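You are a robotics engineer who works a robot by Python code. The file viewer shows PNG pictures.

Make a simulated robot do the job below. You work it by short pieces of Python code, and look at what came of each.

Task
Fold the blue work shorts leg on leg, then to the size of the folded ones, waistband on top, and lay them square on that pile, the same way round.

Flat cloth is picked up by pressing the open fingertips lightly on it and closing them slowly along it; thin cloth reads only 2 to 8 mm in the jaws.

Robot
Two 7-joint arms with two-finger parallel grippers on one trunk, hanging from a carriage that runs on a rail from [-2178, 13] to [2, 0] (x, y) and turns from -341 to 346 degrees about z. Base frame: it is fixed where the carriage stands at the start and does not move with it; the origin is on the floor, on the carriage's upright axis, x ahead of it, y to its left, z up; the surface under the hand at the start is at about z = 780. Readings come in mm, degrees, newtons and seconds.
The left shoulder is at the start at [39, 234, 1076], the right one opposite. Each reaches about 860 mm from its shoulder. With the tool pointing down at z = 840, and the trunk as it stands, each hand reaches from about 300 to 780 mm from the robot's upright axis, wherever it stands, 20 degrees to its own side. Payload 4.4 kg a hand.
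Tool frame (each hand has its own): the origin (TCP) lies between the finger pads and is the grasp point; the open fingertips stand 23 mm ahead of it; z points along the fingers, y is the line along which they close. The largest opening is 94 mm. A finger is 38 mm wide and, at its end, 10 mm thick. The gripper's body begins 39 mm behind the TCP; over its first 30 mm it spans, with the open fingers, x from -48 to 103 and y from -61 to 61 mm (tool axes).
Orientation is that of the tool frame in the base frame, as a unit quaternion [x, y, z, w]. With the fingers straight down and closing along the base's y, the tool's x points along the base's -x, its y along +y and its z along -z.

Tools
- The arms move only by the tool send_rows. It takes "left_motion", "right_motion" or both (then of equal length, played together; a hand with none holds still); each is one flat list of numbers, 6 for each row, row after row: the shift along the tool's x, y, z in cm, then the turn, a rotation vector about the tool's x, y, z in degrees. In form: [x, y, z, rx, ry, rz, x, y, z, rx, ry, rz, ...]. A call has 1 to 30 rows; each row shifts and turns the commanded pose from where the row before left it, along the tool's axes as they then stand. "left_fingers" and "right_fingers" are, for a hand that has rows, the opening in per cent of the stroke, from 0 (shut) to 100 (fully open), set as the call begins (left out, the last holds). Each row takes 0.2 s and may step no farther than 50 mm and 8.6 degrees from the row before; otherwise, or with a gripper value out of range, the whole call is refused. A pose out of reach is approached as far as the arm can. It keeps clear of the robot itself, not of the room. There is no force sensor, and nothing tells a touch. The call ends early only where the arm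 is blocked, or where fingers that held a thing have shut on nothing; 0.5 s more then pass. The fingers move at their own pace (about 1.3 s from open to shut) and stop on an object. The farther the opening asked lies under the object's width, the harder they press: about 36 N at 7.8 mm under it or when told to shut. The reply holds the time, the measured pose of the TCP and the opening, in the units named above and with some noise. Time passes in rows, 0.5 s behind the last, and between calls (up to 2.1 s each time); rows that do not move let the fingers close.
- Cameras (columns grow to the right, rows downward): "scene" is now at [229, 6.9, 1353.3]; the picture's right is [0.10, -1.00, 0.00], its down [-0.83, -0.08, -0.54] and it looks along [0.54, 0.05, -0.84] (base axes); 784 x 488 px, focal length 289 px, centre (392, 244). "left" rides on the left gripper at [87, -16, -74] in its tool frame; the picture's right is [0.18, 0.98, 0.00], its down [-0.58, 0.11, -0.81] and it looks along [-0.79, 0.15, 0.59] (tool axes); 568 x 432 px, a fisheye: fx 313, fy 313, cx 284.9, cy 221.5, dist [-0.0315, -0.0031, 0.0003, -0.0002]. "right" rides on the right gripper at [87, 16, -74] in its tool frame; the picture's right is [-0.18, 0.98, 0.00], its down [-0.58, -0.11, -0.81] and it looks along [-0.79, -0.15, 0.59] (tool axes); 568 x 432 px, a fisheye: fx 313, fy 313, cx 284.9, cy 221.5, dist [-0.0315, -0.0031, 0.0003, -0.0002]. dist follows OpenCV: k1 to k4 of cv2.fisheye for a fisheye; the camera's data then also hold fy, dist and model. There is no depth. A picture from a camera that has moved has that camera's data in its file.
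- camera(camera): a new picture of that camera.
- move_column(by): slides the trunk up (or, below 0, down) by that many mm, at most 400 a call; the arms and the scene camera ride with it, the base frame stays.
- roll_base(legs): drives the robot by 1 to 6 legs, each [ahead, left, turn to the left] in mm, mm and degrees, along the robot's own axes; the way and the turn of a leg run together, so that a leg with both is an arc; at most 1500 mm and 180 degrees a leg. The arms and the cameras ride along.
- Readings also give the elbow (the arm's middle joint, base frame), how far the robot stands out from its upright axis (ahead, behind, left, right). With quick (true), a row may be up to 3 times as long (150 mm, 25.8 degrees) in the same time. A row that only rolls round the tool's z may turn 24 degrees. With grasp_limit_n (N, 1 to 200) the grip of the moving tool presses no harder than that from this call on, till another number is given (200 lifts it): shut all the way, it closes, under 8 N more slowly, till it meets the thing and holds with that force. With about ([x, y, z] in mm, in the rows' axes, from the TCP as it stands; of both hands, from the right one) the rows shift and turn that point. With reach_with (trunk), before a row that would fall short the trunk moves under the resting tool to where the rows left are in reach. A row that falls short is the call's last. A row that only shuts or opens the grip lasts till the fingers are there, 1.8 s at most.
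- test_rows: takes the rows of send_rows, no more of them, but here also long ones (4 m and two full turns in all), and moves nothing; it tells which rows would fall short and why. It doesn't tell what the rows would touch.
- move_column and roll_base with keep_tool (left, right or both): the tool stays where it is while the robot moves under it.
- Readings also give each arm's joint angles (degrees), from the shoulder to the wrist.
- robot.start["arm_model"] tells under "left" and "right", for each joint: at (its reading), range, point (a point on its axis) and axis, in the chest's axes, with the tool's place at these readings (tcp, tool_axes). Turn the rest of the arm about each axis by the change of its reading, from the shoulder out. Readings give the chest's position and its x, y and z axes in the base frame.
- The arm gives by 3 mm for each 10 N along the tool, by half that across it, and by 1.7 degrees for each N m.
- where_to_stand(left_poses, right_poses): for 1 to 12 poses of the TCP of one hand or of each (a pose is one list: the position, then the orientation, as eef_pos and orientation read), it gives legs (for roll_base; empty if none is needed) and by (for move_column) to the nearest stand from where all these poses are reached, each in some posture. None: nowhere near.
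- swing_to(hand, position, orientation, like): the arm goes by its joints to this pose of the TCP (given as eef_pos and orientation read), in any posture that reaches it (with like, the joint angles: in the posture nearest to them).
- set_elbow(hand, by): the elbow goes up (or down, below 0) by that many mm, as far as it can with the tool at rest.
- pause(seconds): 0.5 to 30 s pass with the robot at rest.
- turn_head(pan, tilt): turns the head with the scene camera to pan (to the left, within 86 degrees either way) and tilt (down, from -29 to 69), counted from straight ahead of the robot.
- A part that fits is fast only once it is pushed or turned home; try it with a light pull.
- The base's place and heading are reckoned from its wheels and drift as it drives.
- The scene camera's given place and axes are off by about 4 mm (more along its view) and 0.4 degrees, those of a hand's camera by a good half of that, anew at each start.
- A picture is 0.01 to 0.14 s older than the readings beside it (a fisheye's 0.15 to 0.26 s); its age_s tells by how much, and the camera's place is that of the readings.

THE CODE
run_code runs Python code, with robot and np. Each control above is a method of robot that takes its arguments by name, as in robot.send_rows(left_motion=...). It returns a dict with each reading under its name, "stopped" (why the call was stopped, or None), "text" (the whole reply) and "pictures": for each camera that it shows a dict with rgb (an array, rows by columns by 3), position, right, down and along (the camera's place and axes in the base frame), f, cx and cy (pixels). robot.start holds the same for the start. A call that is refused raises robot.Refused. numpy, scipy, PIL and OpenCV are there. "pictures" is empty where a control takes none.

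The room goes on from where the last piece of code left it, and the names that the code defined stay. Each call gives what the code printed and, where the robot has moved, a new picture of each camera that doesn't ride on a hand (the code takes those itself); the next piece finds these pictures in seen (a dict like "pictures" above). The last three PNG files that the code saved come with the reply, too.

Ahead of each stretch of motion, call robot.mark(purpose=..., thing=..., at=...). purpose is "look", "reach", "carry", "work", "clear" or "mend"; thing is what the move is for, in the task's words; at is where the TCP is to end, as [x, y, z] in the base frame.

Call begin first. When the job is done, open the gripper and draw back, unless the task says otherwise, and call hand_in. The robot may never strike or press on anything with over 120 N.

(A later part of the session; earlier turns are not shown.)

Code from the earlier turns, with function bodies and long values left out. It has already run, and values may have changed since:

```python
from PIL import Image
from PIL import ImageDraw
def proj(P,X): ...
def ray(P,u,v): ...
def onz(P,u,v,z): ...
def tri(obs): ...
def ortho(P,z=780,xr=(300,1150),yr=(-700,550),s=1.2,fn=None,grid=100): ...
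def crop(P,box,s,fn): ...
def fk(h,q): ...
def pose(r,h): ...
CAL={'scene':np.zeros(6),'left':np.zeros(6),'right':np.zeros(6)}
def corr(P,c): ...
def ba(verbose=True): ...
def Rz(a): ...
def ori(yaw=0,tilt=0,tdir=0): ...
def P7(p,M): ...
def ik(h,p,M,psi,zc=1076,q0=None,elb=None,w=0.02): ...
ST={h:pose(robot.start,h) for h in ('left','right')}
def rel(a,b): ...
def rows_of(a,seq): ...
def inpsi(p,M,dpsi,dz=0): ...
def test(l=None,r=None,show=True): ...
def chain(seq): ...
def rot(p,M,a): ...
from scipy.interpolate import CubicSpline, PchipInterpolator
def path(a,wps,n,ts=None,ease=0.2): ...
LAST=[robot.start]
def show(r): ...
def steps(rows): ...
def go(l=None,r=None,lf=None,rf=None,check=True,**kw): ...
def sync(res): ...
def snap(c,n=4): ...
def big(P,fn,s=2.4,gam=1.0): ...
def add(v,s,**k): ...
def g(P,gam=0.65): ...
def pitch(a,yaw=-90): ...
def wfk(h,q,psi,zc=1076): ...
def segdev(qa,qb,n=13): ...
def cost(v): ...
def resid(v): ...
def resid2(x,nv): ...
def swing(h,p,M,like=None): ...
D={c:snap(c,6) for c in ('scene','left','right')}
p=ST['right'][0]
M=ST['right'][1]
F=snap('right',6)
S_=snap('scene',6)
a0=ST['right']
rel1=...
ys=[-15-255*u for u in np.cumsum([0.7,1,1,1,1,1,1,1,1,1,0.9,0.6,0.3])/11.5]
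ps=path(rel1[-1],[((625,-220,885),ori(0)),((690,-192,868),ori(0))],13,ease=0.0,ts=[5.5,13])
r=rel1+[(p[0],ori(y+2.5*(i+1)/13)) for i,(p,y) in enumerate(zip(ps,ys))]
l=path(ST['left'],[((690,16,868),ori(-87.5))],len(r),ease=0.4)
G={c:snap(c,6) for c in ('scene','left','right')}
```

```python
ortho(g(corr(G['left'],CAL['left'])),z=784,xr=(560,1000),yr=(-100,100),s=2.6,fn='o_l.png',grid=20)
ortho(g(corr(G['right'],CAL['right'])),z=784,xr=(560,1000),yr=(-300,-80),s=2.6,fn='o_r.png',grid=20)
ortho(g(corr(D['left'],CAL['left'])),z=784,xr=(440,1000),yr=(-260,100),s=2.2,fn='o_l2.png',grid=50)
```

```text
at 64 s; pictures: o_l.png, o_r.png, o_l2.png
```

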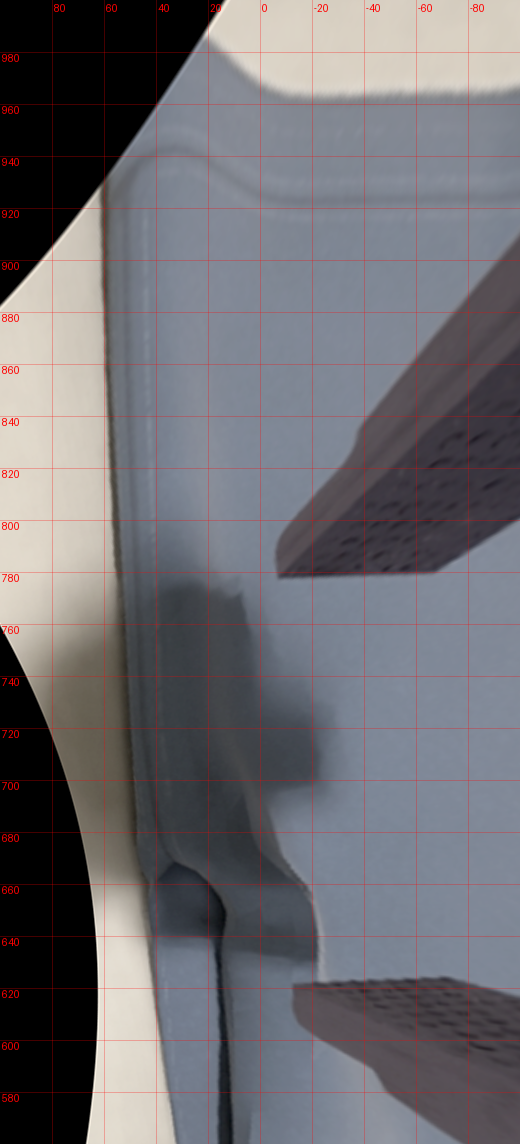

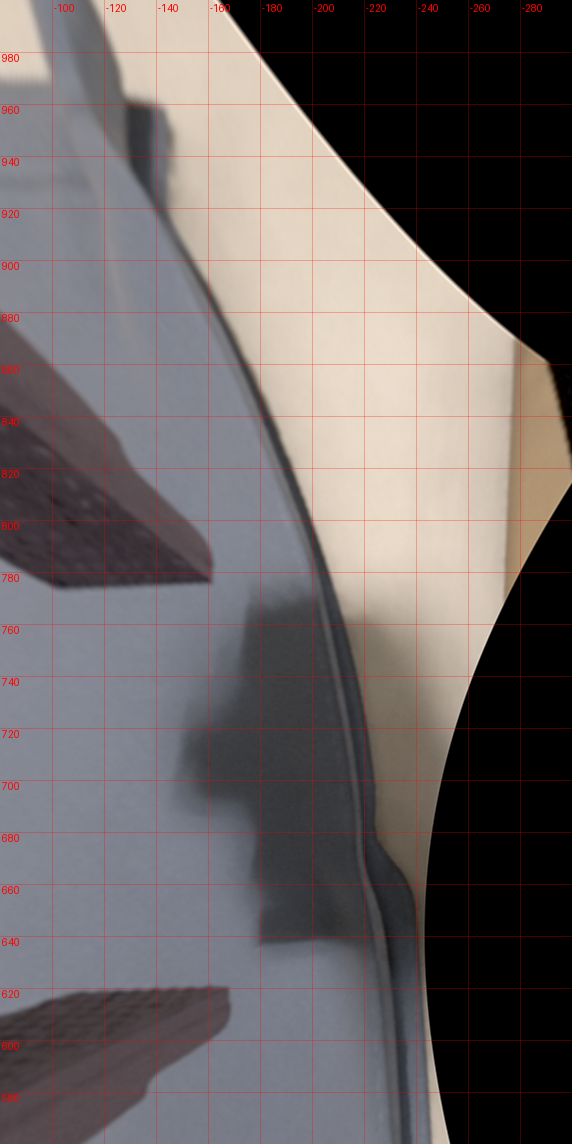

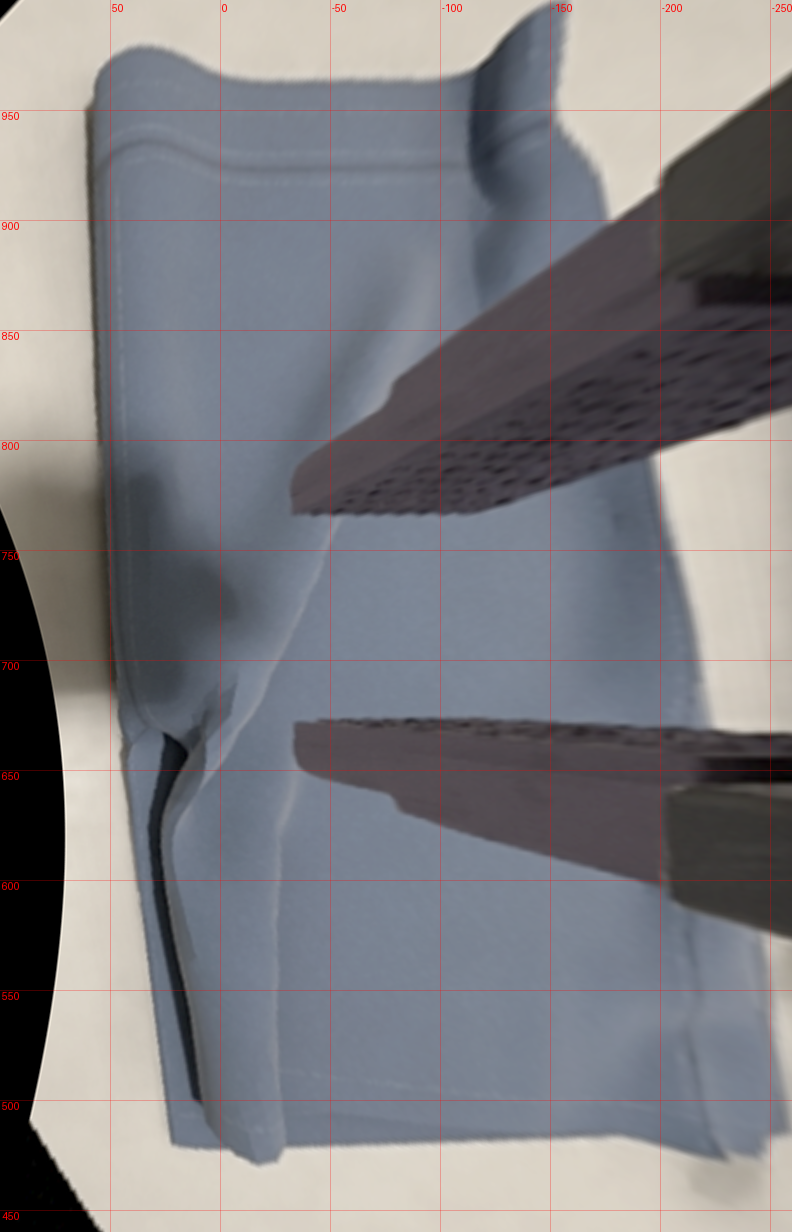

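```python
LP=(np.array([689,20,805.8]),ori(-87.5)); RP=(np.array([698,-194,805.8]),ori(-267.5))
l=path(ST['left'],[LP],7,ease=0.5); r=path(ST['right'],[RP],7,ease=0.5)
res=go(l,r)
res=go([LP]*8,[RP]*8,lf=0,rf=0)
H={c:snap(c,6) for c in ('scene','left','right')}
big(H['right'],'a_r.png',gam=0.6); big(H['left'],'a_l.png',gam=0.6); crop(g(H['scene']),(330,125,560,315),6,'c1.png')
```

```text
t 65.7 stopped None base [-0.4, 1.4, -3.2] chest z 1077.6 out [770.0, 90.0, 300.0, 340.0]
left [689.3  19.1 808.1] err [ 0.3 -0.9  2.3] [ 0.  -0.2 -0.2] grip 93.7 q [ 79.   3. -86.  40.  80. -84. -48.] elb [420.0, 202.0, 1009.0]
right [ 698.5 -193.4  807.8] err [0.5 0.6 2. ] [0.2 0.1 0.3] grip 93.5 q [  91.    8. -125.   38.  -61.   70.  109.] elb [399.0, -283.0, 1065.0]
t 69.9 stopped None base [-0.4, 1.4, -3.2] chest z 1077.5 out [760.0, 90.0, 300.0, 340.0]
left [692.1  17.9 812.1] err [ 3.1 -2.1  6.3] [-0.1 -0.2 -0.1] grip 10.4 q [ 79.   3. -85.  39.  80. -84. -48.] elb [420.0, 199.0, 1011.0]
right [ 701.2 -193.2  811.5] err [3.2 0.8 5.7] [ 0.1 -0.2  0.1] grip 9.8 q [  91.    8. -125.   38.  -61.   70.  109.] elb [399.0, -282.0, 1067.0]
at 70 s; pictures: scene, a_r.png, a_l.png, c1.png
```

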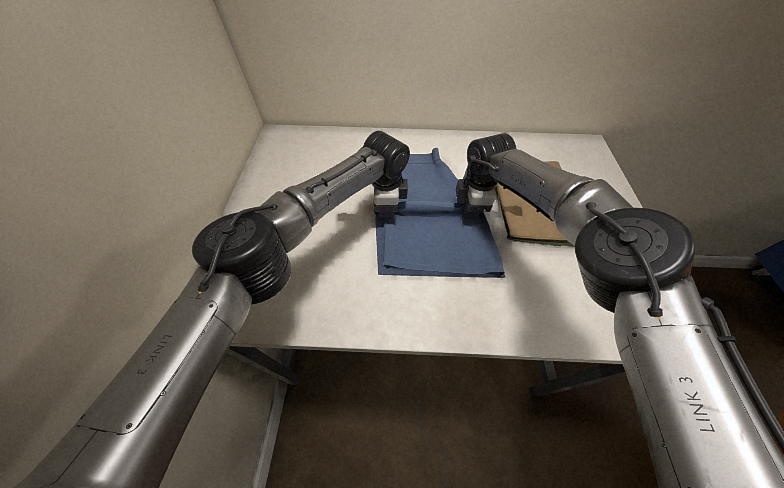

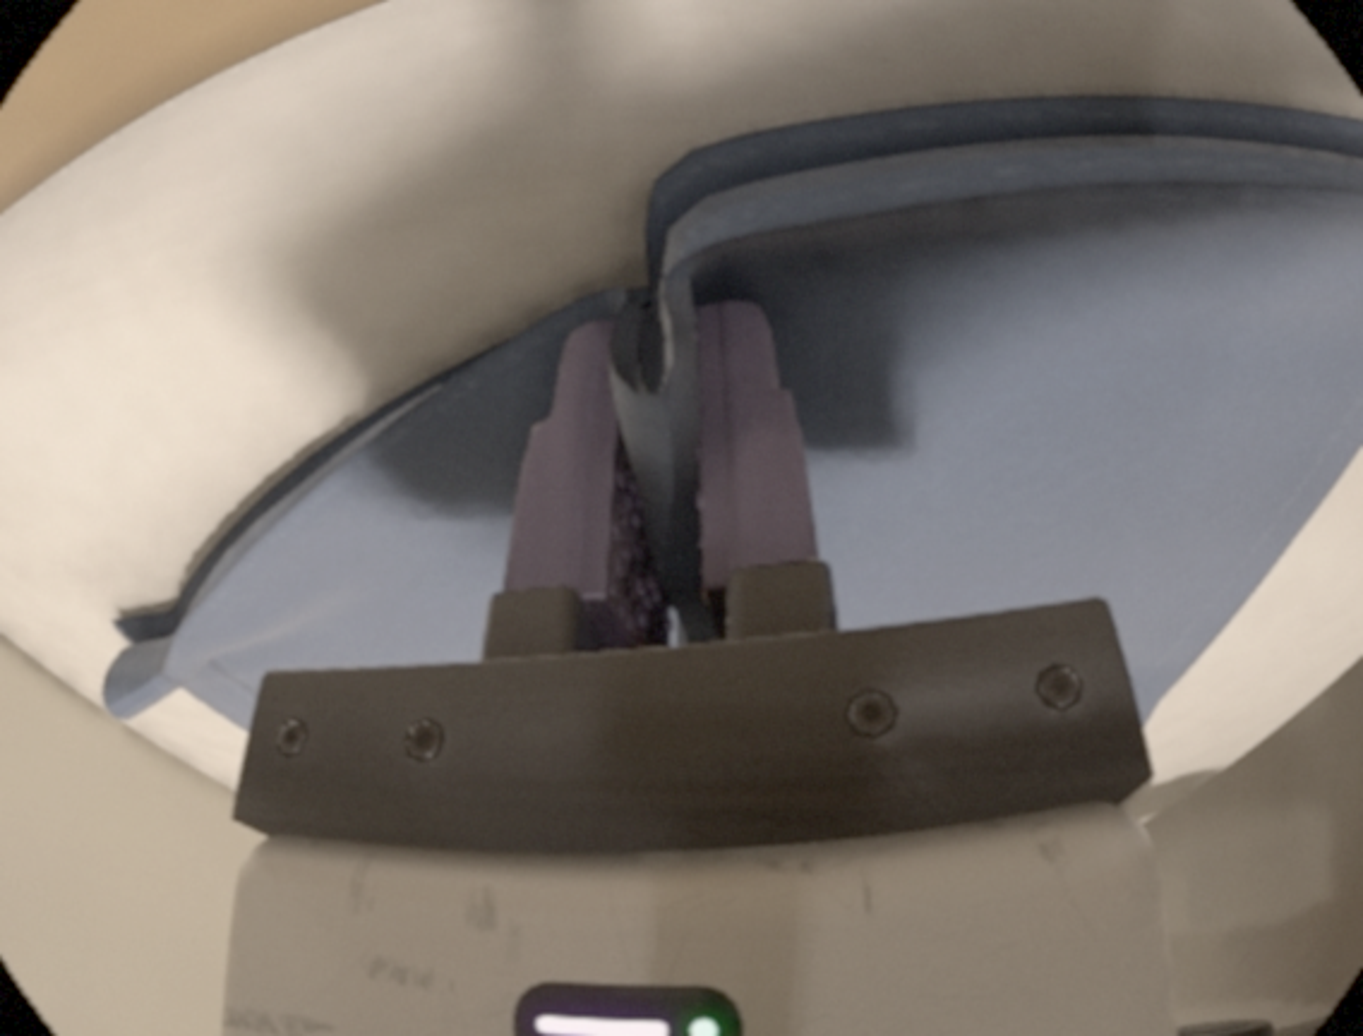

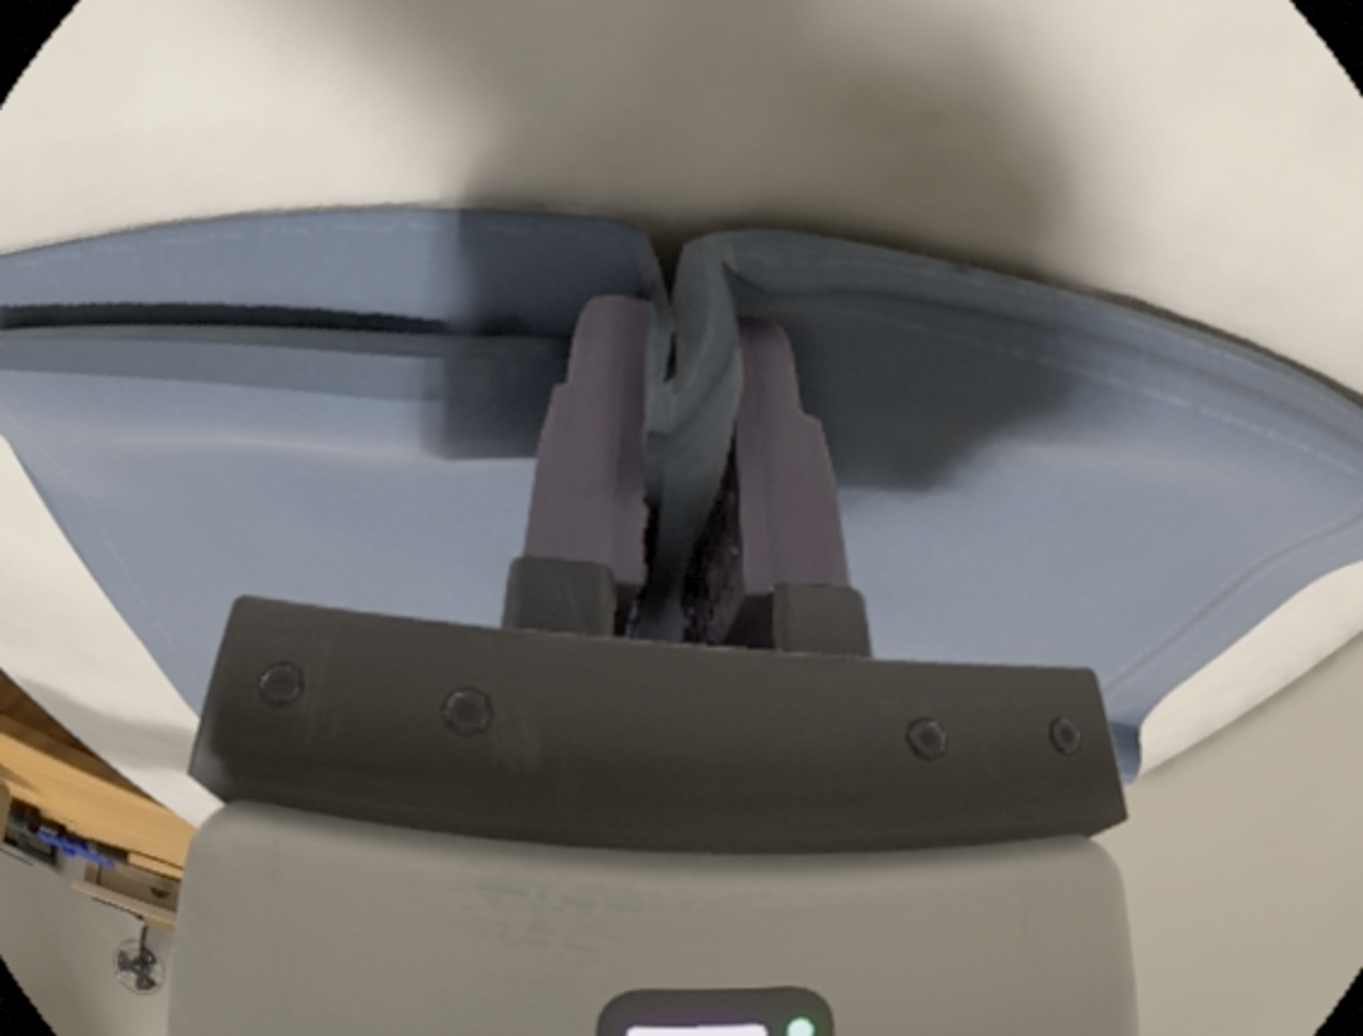

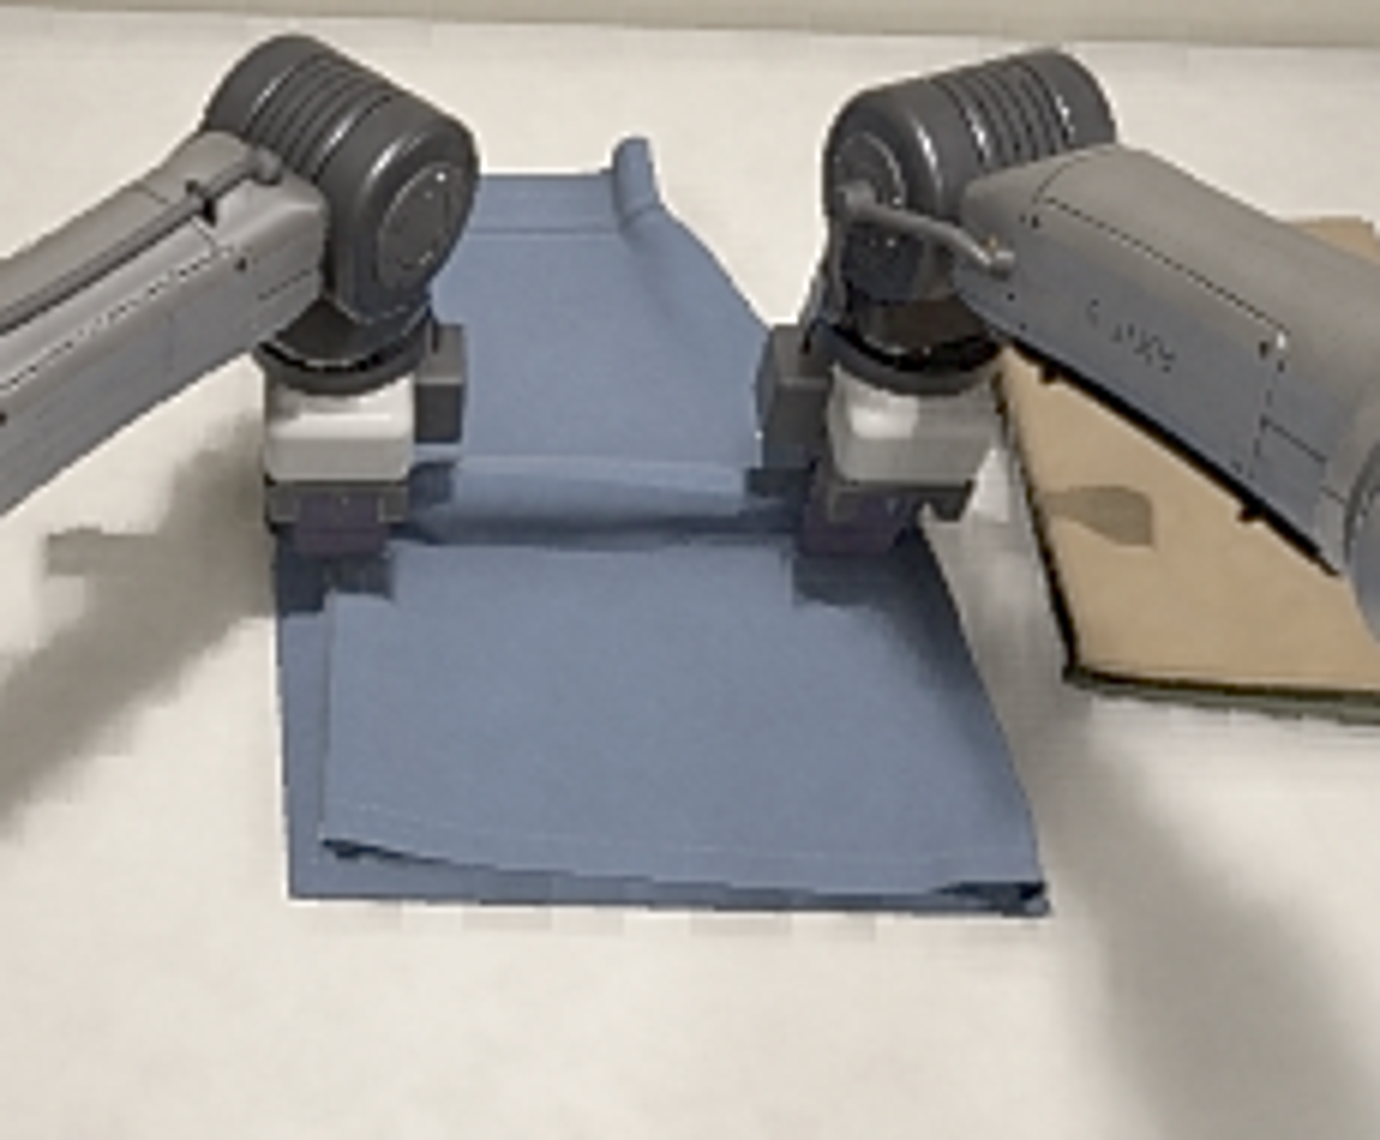

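```python
qL=np.array(LAST[-1]['left_joint angles']); qR=np.array(LAST[-1]['right_joint angles'])
def xmax(h,y,z,pt,psi,q0):
    yaw=-90 if h=='left' else 90; best=None; q=q0
    for x in range(680,800,5):
        q,e,el,wr=ik(h,(x,y,z),ori(yaw,pt,0),psi,q0=q)
        if e>0.5 or q[3]<24: break
        best=(x,q.round().tolist())
    return best
for psi in (-18,-20,-22,-24):
    for z,pt in ((1060,70),(960,70),(900,65)):
        print(psi,z,pt,xmax('left',-303,z,pt,psi,np.array([90,-5,-100,50,30,-70,5.])),xmax('right',-517,z,pt,psi,np.array([90,25,-110,50,-60,30,70.])))
```

```text
-18 1060 70 (730, [96.0, -17.0, -98.0, 27.0, 34.0, -64.0, -11.0]) (750, [93.0, 20.0, -88.0, 29.0, -72.0, 25.0, 70.0])
-18 960 70 (730, [87.0, -18.0, -103.0, 25.0, 28.0, -60.0, -3.0]) (750, [81.0, 18.0, -73.0, 28.0, -81.0, 21.0, 62.0])
-18 900 65 (715, [83.0, -18.0, -103.0, 26.0, 29.0, -60.0, -2.0]) (740, [78.0, 18.0, -77.0, 26.0, -77.0, 22.0, 60.0])
-20 1060 70 (745, [95.0, -16.0, -98.0, 24.0, 34.0, -62.0, -12.0]) (745, [96.0, 15.0, -105.0, 25.0, -48.0, 23.0, 61.0])
-20 960 70 (740, [87.0, -15.0, -103.0, 26.0, 28.0, -61.0, -3.0]) (740, [82.0, 17.0, -75.0, 29.0, -80.0, 21.0, 63.0])
-20 900 65 (725, [83.0, -15.0, -103.0, 27.0, 29.0, -61.0, -1.0]) (730, [79.0, 17.0, -81.0, 27.0, -73.0, 21.0, 61.0])
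-22 1060 70 (755, [95.0, -13.0, -98.0, 26.0, 34.0, -62.0, -12.0]) (735, [96.0, 14.0, -102.0, 27.0, -52.0, 23.0, 62.0])
-22 960 70 (750, [88.0, -12.0, -103.0, 28.0, 28.0, -61.0, -2.0]) (735, [82.0, 13.0, -76.0, 25.0, -74.0, 21.0, 57.0])
-22 900 65 (740, [83.0, -14.0, -103.0, 25.0, 30.0, -59.0, -2.0]) (720, [83.0, 15.0, -99.0, 28.0, -53.0, 17.0, 56.0])
-24 1060 70 (765, [96.0, -10.0, -99.0, 27.0, 34.0, -62.0, -12.0]) (725, [96.0, 13.0, -100.0, 28.0, -55.0, 23.0, 64.0])
-24 960 70 (765, [87.0, -11.0, -103.0, 25.0, 29.0, -59.0, -3.0]) (725, [86.0, 12.0, -94.0, 26.0, -52.0, 17.0, 53.0])
-24 900 65 (750, [83.0, -11.0, -103.0, 26.0, 30.0, -59.0, -2.0]) (715, [82.0, 12.0, -94.0, 24.0, -55.0, 19.0, 53.0])
at 70 s; pictures: none, as the robot has not moved
```

```python
HALF=107.0
def both(x,y,z,yaw,pt):
    c=np.array([x,y,z],float); e=Rz(yaw)@np.array([0,HALF,0])
    return (c+e,ori(yaw-90,pt,yaw)),(c-e,ori(yaw+90,pt,yaw))
def path2(s0,wps,n,ts,ease=0.25):
    K=np.array([s0]+wps,float); t=np.r_[0,ts]/ts[-1]; f=PchipInterpolator(t,K)
    m=(np.arange(n)+.5)/n; v=np.minimum(1,np.minimum(m,1-m)/ease+0.15); u=np.cumsum(v)/v.sum(); u[-1]=1
    P_=[both(*f(x)) for x in u]; return [p[0] for p in P_],[p[1] for p in P_]
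s0=[693.5,-87,805.8,2.45,0]
pre=Rz(16.8)@np.array([540,-410,0]); s1=[pre[0],pre[1],1088,16.3,35]
l,r=path2(s0,[[692,-87,900,2.5,3],[680,-100,1020,4,15],[660,-150,1080,9,27],s1],22,[3,7,10,13.5],ease=0.22)
print(steps(rows_of(ST['left'],l)),steps(rows_of(ST['right'],r)))
robot.mark(purpose='work',thing='blue work shorts, lifted at the cross-fold line to fold them to size',at=[float(v) for v in r[-1][0]])
res=go(l,r)
seqp=[robot.camera(camera='right')['pictures']['right'] for i in range(3)]
J={c:snap(c,4) for c in ('scene','left','right')}
big(J['right'],'a_r.png',gam=0.7); big(J['left'],'a_l.png',gam=0.7); big(J['scene'],'a_s.png',2,gam=0.7)
```

```text
(np.float64(23.542192882995234), np.float64(3.4715578394597006)) (np.float64(23.485341330864415), np.float64(3.4715578394596895))
t 74.7 stopped None base [-0.4, 1.4, -3.2] chest z 1077.9 out [710.0, 90.0, 300.0, 550.0]
left [ 605.3 -134.2 1088.2] err [-0.1 -0.5  0.2] [-0.2 -0.1 -0.1] grip 8.5 q [105.  -6. -88.  65.  68. -96.  -3.] elb [403.0, 144.0, 1175.0]
right [ 665.2 -337.6 1087.8] err [-0.3  1.5 -0.2] [0.1 0.4 0.1] grip 8.5 q [ 122.   42. -121.   78.  -72.   53.  102.] elb [272.0, -481.0, 1223.0]
at 77 s; pictures: scene, a_r.png, a_l.png, a_s.png
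```

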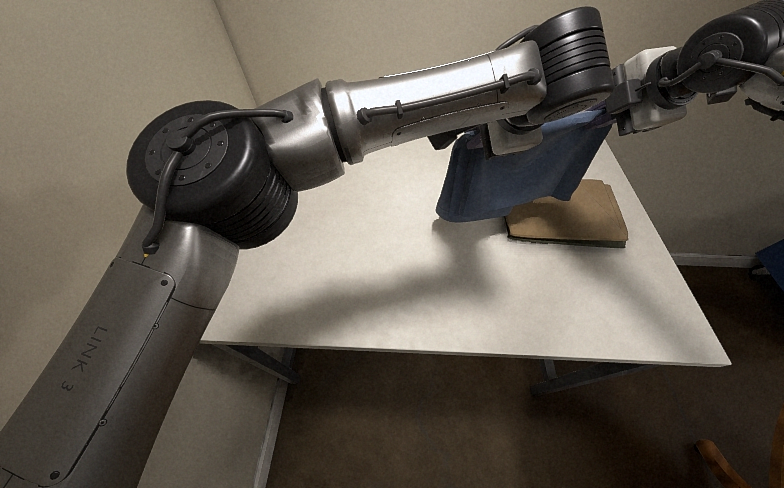

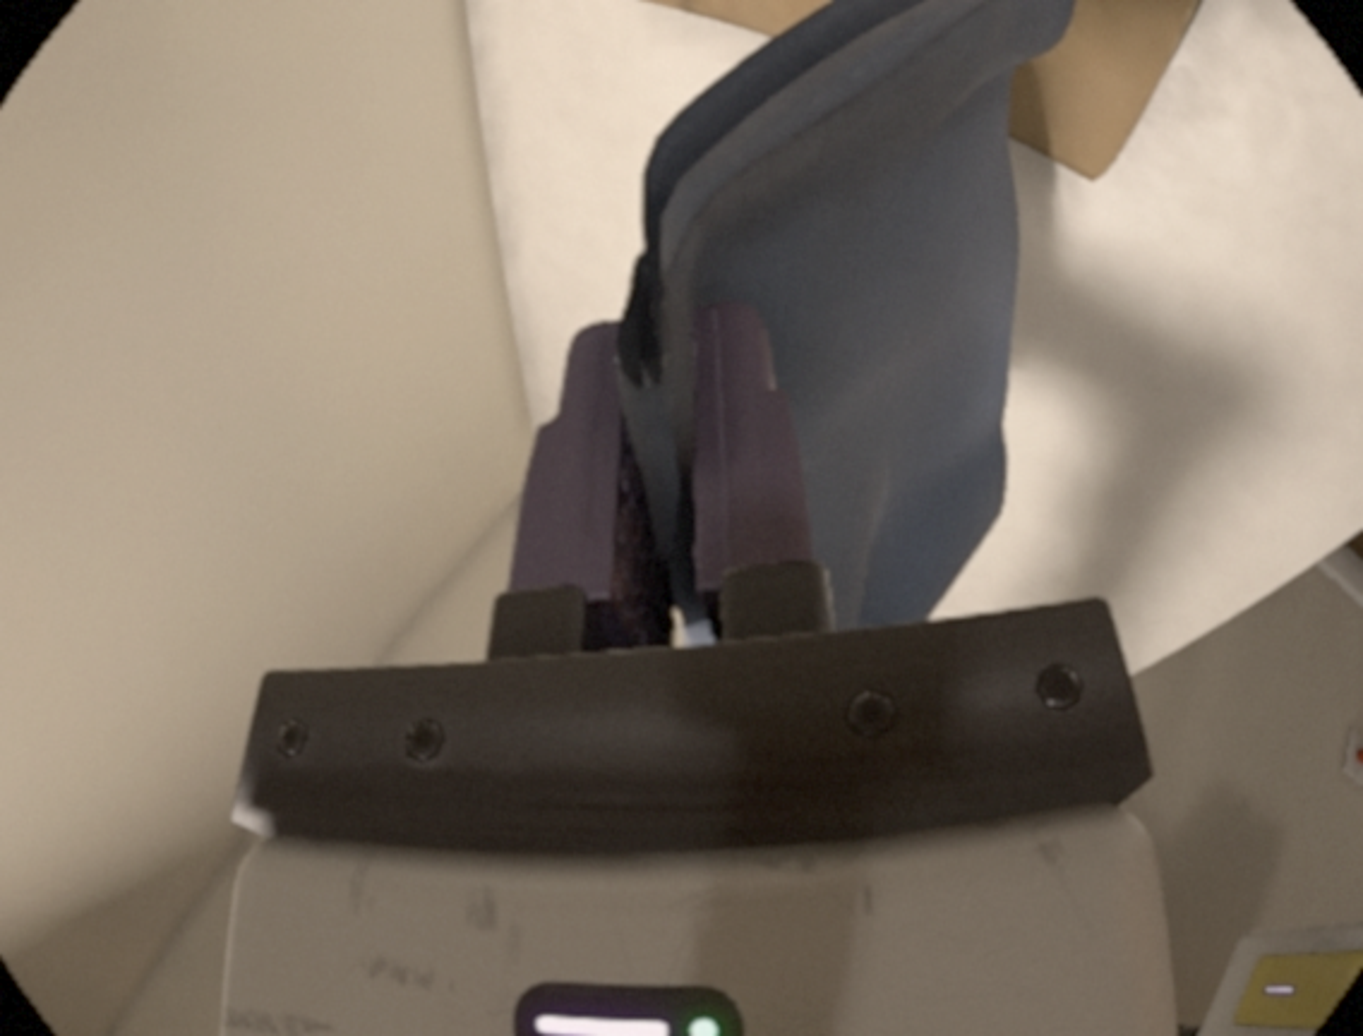

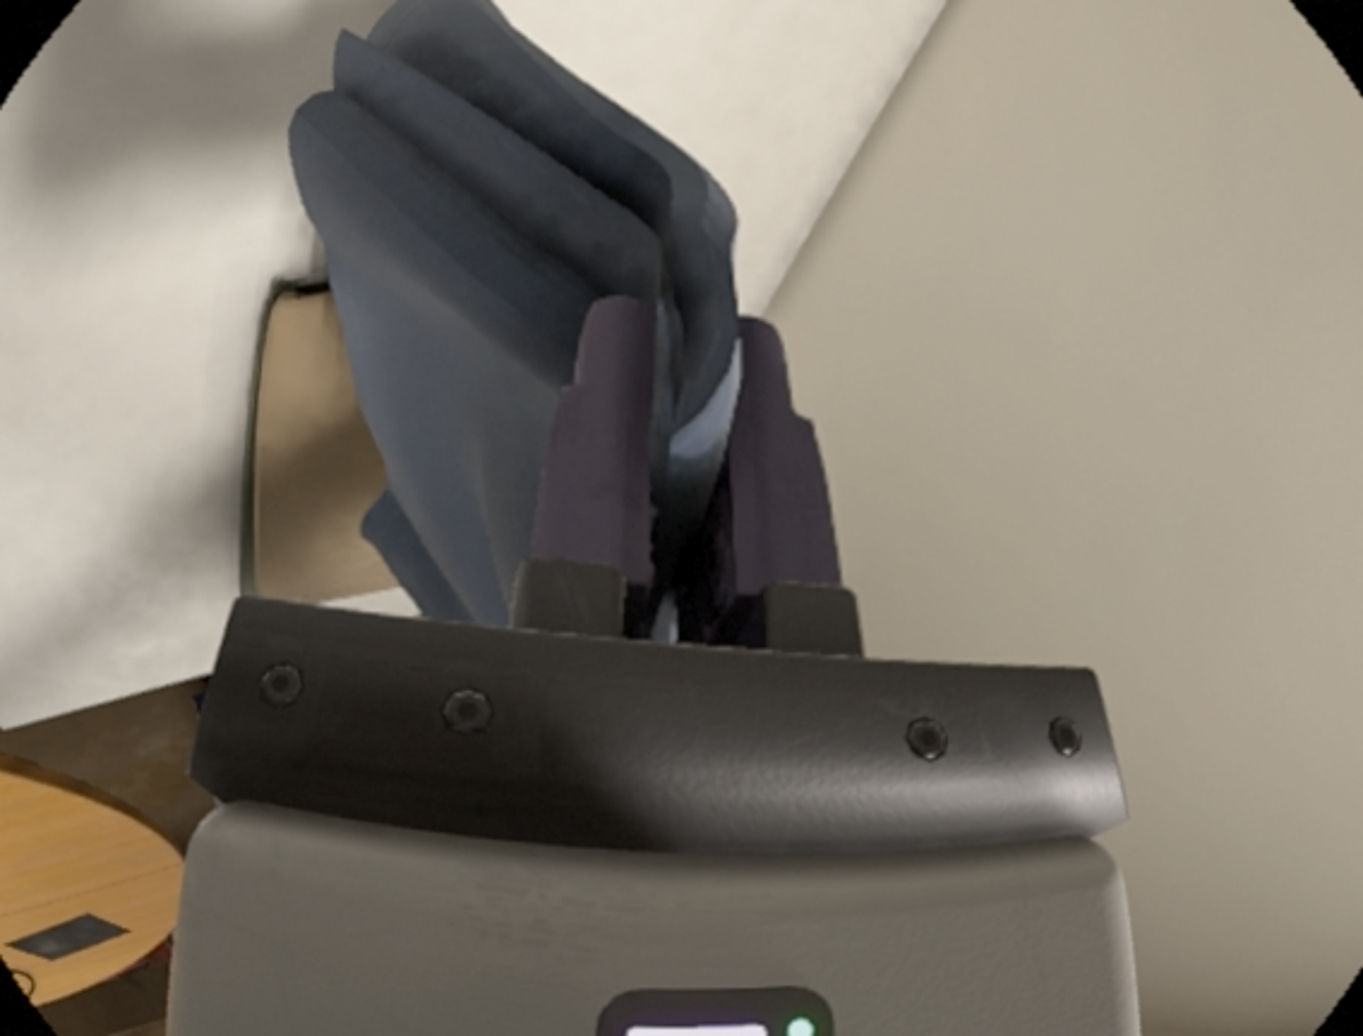

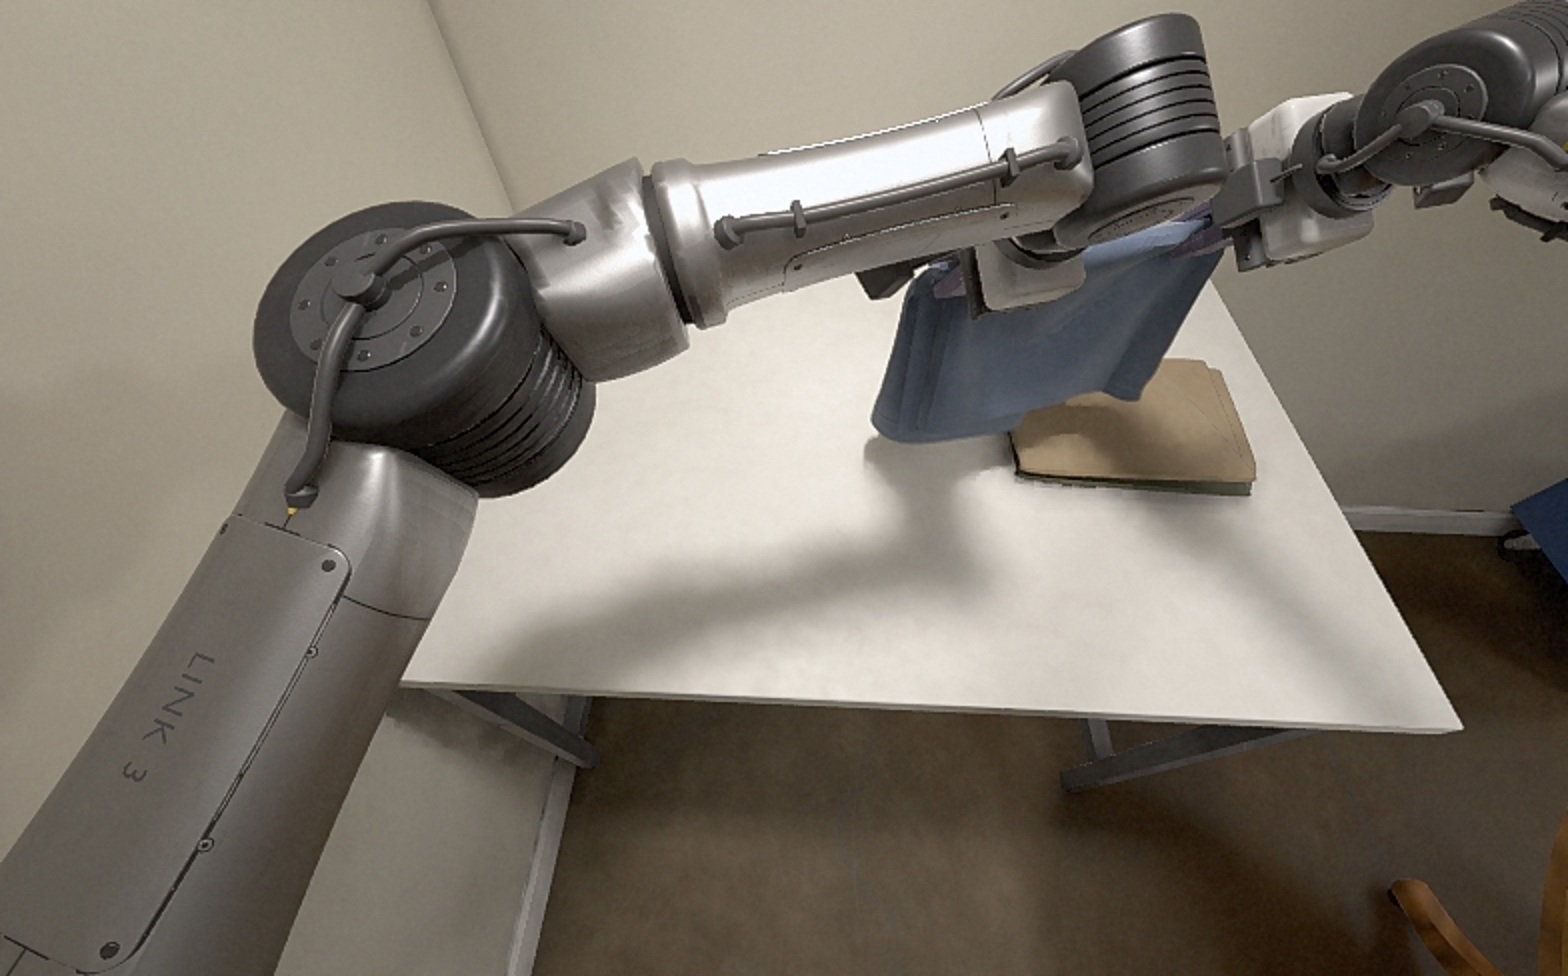

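```python
from scipy.linalg import solve_banded
def handtraj(rows,filt,dt=0.001,tail=0.7):
    K=np.array(rows,float); t=np.arange(0,0.2*(len(K)-1)+tail,dt)
    U=np.stack([np.interp(t,0.2*np.arange(len(K)),K[:,i]) for i in range(3)],1)
    from scipy.signal import lfilter
    for tau in filt:
        a=dt/(tau+dt); U=lfilter([a],[1,-(1-a)],U-K[0],axis=0)+K[0]
    return t,U
_pre={}
def sim(rows,filt=(0.07,0.07),c=25.,damp=0.5,L=228.,mu=0.6,N=16,dt=0.002):
    t,U=handtraj(rows,filt,dt); l=L/N; g_=9810.
    s=np.arange(1,N+1)*l; m=np.where(s<172,2.,1.); m[-3:]*=1.2; m[-1]*=0.5; Bs=g_*c**3*np.where(np.arange(N)*l<172,2.,1.)/l**4
    def root(u):
        d=np.array([np.sin(np.radians(u[2])),-np.cos(np.radians(u[2]))]); p=u[:2]+23*d; return p-l*d,p
    w=1/m; w0=np.r_[0,w]
    def step(X,V,u,dmp):
        a,b=root(u); Y=np.vstack([a,b,X]); k=(Y[:-2]-2*Y[1:-1]+Y[2:])*Bs[:,None]
        F=np.zeros_like(Y); F[:-2]-=k; F[1:-1]+=2*k; F[2:]-=k
        Vr=np.vstack([V[:1],V[:1],V]); kv=(Vr[:-2]-2*Vr[1:-1]+Vr[2:])*Bs[:,None]*0.004; F[:-2]-=kv; F[1:-1]+=2*kv; F[2:]-=kv
        V=V+dt*(F[2:]*w[:,None]+[0,-g_]-dmp*V); Xn=X+dt*V
        for it in range(3):
            fl=np.where((Xn[:,0]>610)&(Xn[:,0]<887),808.,np.maximum(783,808-np.maximum(Xn[:,0]-887,610-Xn[:,0])*0.7))
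            pen=np.maximum(0,fl-Xn[:,1]); Xn[:,1]+=pen; dx=Xn[:,0]-X[:,0]; Xn[:,0]-=np.sign(dx)*np.minimum(np.abs(dx),mu*pen)
            D_=np.diff(np.vstack([b,Xn]),axis=0); n=np.linalg.norm(D_,axis=1); e=D_/n[:,None]
            off=-(e[:-1]*e[1:]).sum(1)*w[:-1]; ab=np.array([np.r_[0,off],w0[:-1]+w,np.r_[off,0]])
            lam=solve_banded((1,1),ab,n-l,check_finite=False); G_=lam[:,None]*e; Xn-=w[:,None]*(G_-np.vstack([G_[1:],[0,0]]))
        return Xn,(Xn-X)/dt
    key=(tuple(rows[0]),c,L)
    if key not in _pre:
        a,b=root(U[0]); X=b+np.stack([np.zeros(N),-s],1); V=np.zeros_like(X)
        for i in range(700): X,V=step(X,V,U[0],12)
        _pre[key]=X
    X=_pre[key].copy(); V=np.zeros_like(X); H_=[]; land=None
    for i in range(len(t)):
        X,V=step(X,V,U[i],damp); H_.append(np.vstack([root(U[i])[1],X]))
        if land is None and X[:,1].min()<810: land=(round(t[i],2),X[-1].round(),V[-1].round(-1),U[i].round())
    return np.array(H_),land
def plot(Hs,fn):
    im=Image.new('RGB',(1500,430*((len(Hs)+1)//2)),'white'); d=ImageDraw.Draw(im)
    for j,H_ in enumerate(Hs):
        ox,oy=750*(j%2),430*(j//2); T=lambda p:(ox+(p[0]-420)*1.1,oy+(1150-p[1])*1.1)
        d.rectangle([T((620,805)),T((887,779))],fill='tan')
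        for i in range(0,len(H_),25): d.line([T(p) for p in H_[i]],fill=(int(255*i/len(H_)),0,255-int(255*i/len(H_))))
        d.line([T(p) for p in H_[:,-1]],fill='green')
    im.save(fn)
cands={'a':[(540,1088,35),(600,1088,45),(700,1085,62),(730,1040,70),(720,930,68),(690,860,64),(660,838,62),(645,833,61)],
'b':[(540,1088,35),(630,1088,50),(725,1070,68),(730,990,70),(715,890,66),(685,848,63),(660,836,62),(645,833,61)],
'c':[(540,1088,35),(620,1088,50),(730,1075,70),(725,970,70),(700,870,65),(675,842,63),(655,835,62),(645,833,61)],
'd':[(540,1088,35),(500,1088,30),(590,1085,45),(715,1075,66),(730,1000,70),(715,890,66),(685,848,63),(660,836,62),(645,833,61)]}
Hs=[]
for k,rows in cands.items():
    for filt in ((0.07,0.07),(0.1,0.1)):
        H_,land=sim(rows,filt); Hs.append(H_); print(k,filt,land,'max tip x',H_[:,-1,0].max().round(),'final',H_[-1,-1].round(),'top',H_[-1,3:,1].max().round())
plot(Hs,'sim.png')
```

```text
a (0.07, 0.07) (np.float64(0.78), array([867., 810.]), array([ 100., -410.]), array([ 722., 1008.,   68.])) max tip x 892.0 final [890. 806.] top 808.0
a (0.1, 0.1) (np.float64(0.79), array([836., 810.]), array([ 260., -290.]), array([ 715., 1023.,   67.])) max tip x 856.0 final [852. 808.] top 808.0
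b (0.07, 0.07) (np.float64(0.69), array([874., 810.]), array([ 410., -110.]), array([ 724., 1006.,   69.])) max tip x 896.0 final [890. 806.] top 808.0
b (0.1, 0.1) (np.float64(0.66), array([812., 810.]), array([750., -90.]), array([ 712., 1033.,   66.])) max tip x 893.0 final [890. 806.] top 808.0
c (0.07, 0.07) (np.float64(0.58), array([779., 810.]), array([ 960., -230.]), array([ 716., 1041.,   68.])) max tip x 821.0 final [805. 808.] top 808.0
c (0.1, 0.1) (np.float64(0.62), array([758., 810.]), array([ 940., -240.]), array([ 704., 1044.,   66.])) max tip x 808.0 final [805. 808.] top 808.0
d (0.07, 0.07) (np.float64(1.01), array([917., 810.]), array([-130., -580.]), array([721., 959.,  68.])) max tip x 918.0 final [890. 806.] top 808.0
d (0.1, 0.1) (np.float64(1.0), array([890., 809.]), array([ 160., -310.]), array([716., 985.,  67.])) max tip x 899.0 final [890. 806.] top 808.0
at 77 s; pictures: sim.png
```

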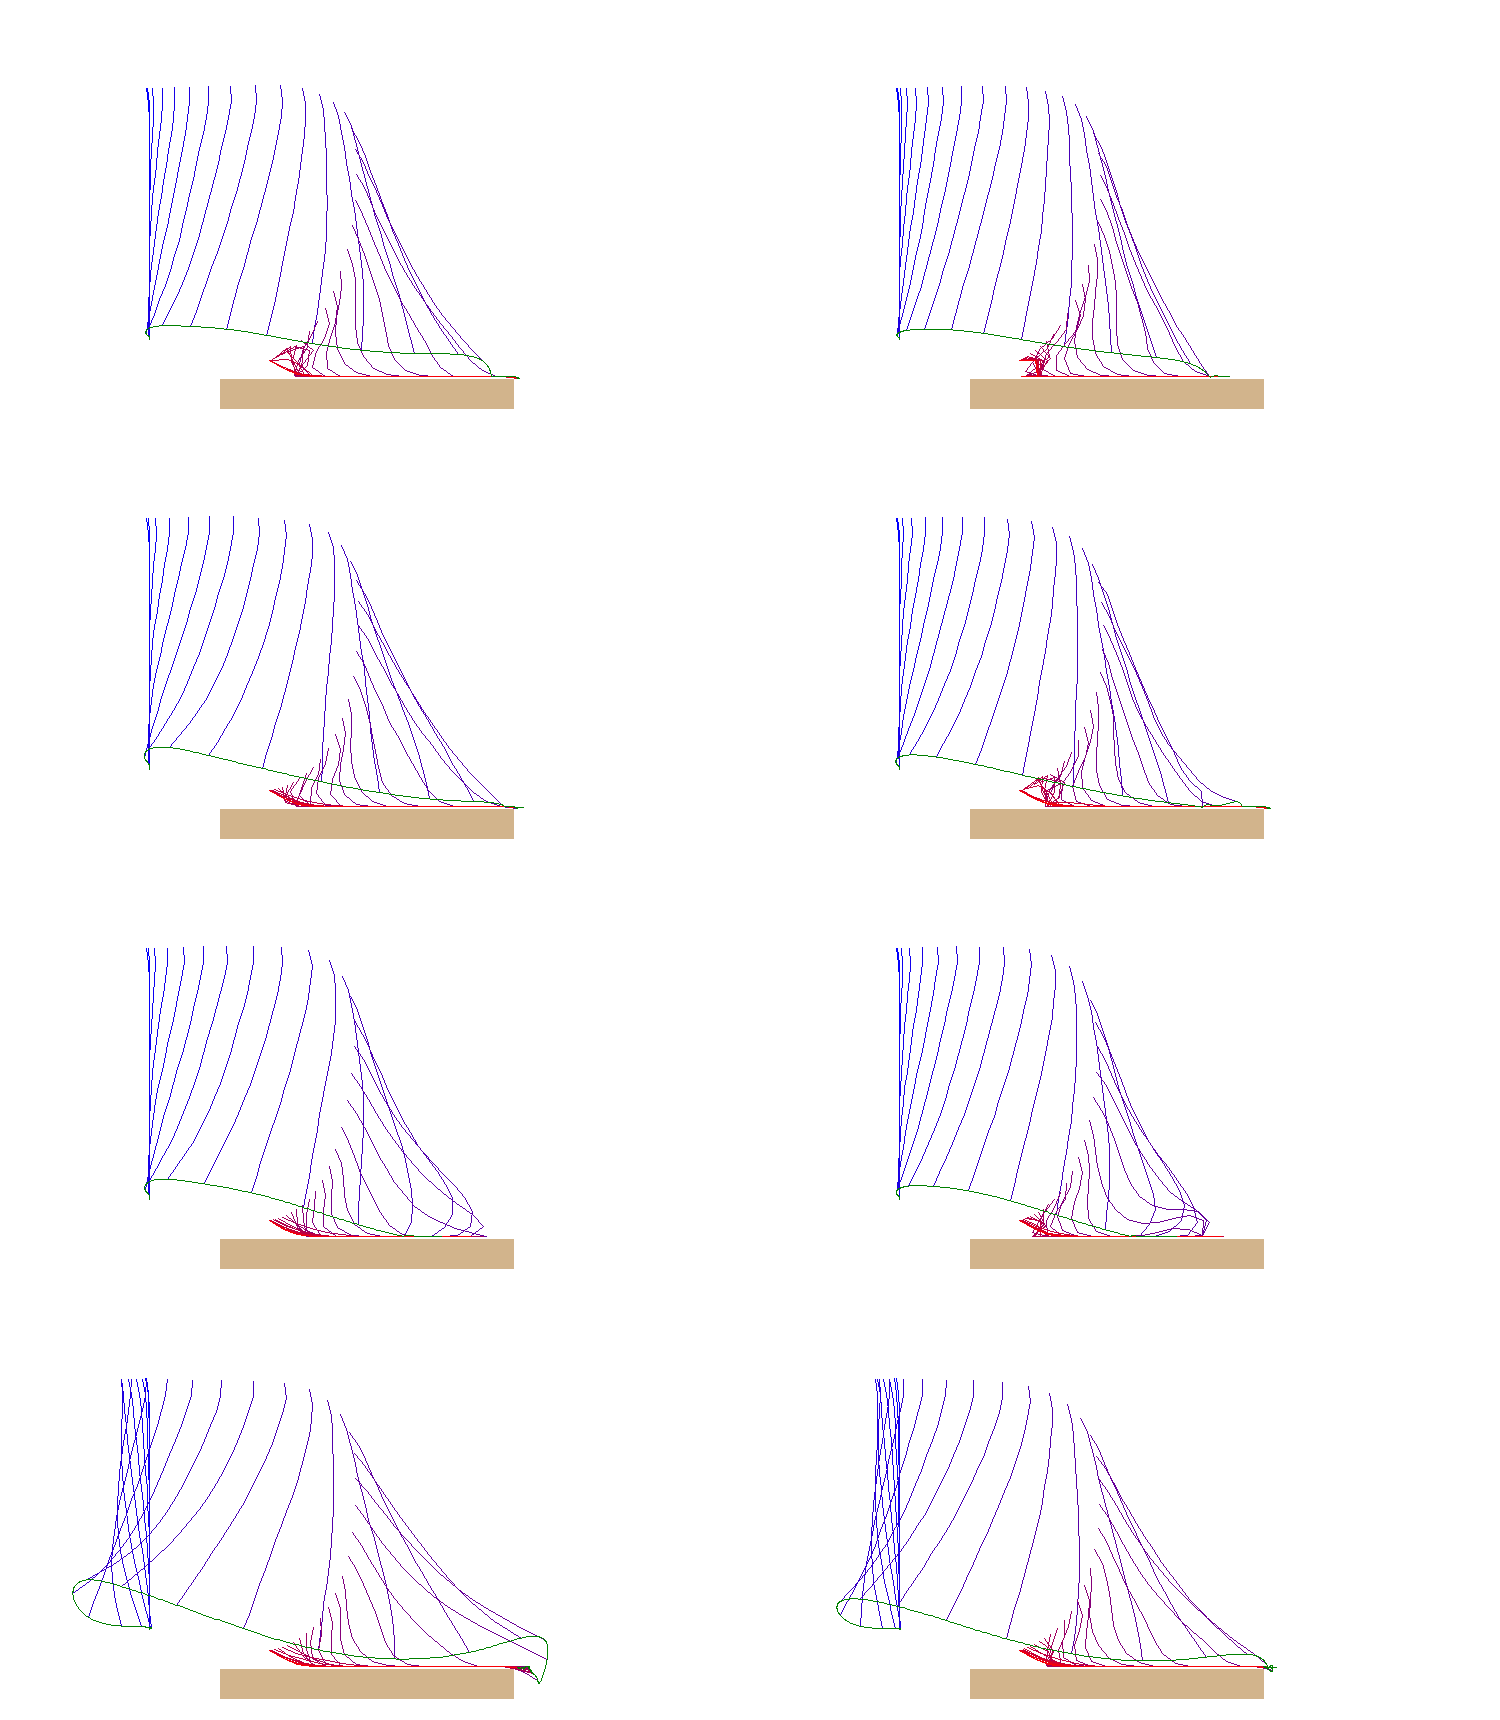

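```python
robot.mark(purpose='carry',thing='folded blue work shorts, onto the pile',at=[642,-517,833])
old={h:(ST[h][0].copy(),ST[h][1].copy()) for h in ST}; m0={h:pose(LAST[-1],h) for h in ST}
res=robot.roll_base(legs=[[0,0,-16.6]]); show(res); sync(res)
K={c:snap(c,4) for c in ('scene','left','right')}
big(K['right'],'a_r.png',gam=0.7); big(K['left'],'a_l.png',gam=0.7); big(K['scene'],'a_s.png',2,gam=0.7)
print(np.linalg.norm(ST['left'][0]-ST['right'][0]),res['chest axes'])
```

```text
t 78.2 stopped None base [1.6, 1.5, -19.9] chest z 1077.9 out [710.0, 90.0, 300.0, 550.0]
left [ 540.7 -304.2 1088.2] err [ -64.7 -170.5    0.2] [ -0.3  -0.  -16.8] grip 8.5 q [105.  -6. -88.  65.  68. -96.  -3.] elb [428.0, 20.0, 1175.0]
right [ 538.8 -516.4 1087.6] err [-126.7 -177.3   -0.4] [  0.1   0.3 -16.6] grip 8.5 q [ 122.   42. -121.   78.  -72.   53.  102.] elb [120.0, -539.0, 1223.0]
212.20935417648298 [[0.9398, -0.3419, 0.0], [0.3419, 0.9398, 0.0003], [-0.0001, -0.0003, 1.0]]
at 81 s; pictures: scene, a_r.png, a_l.png, a_s.png
```

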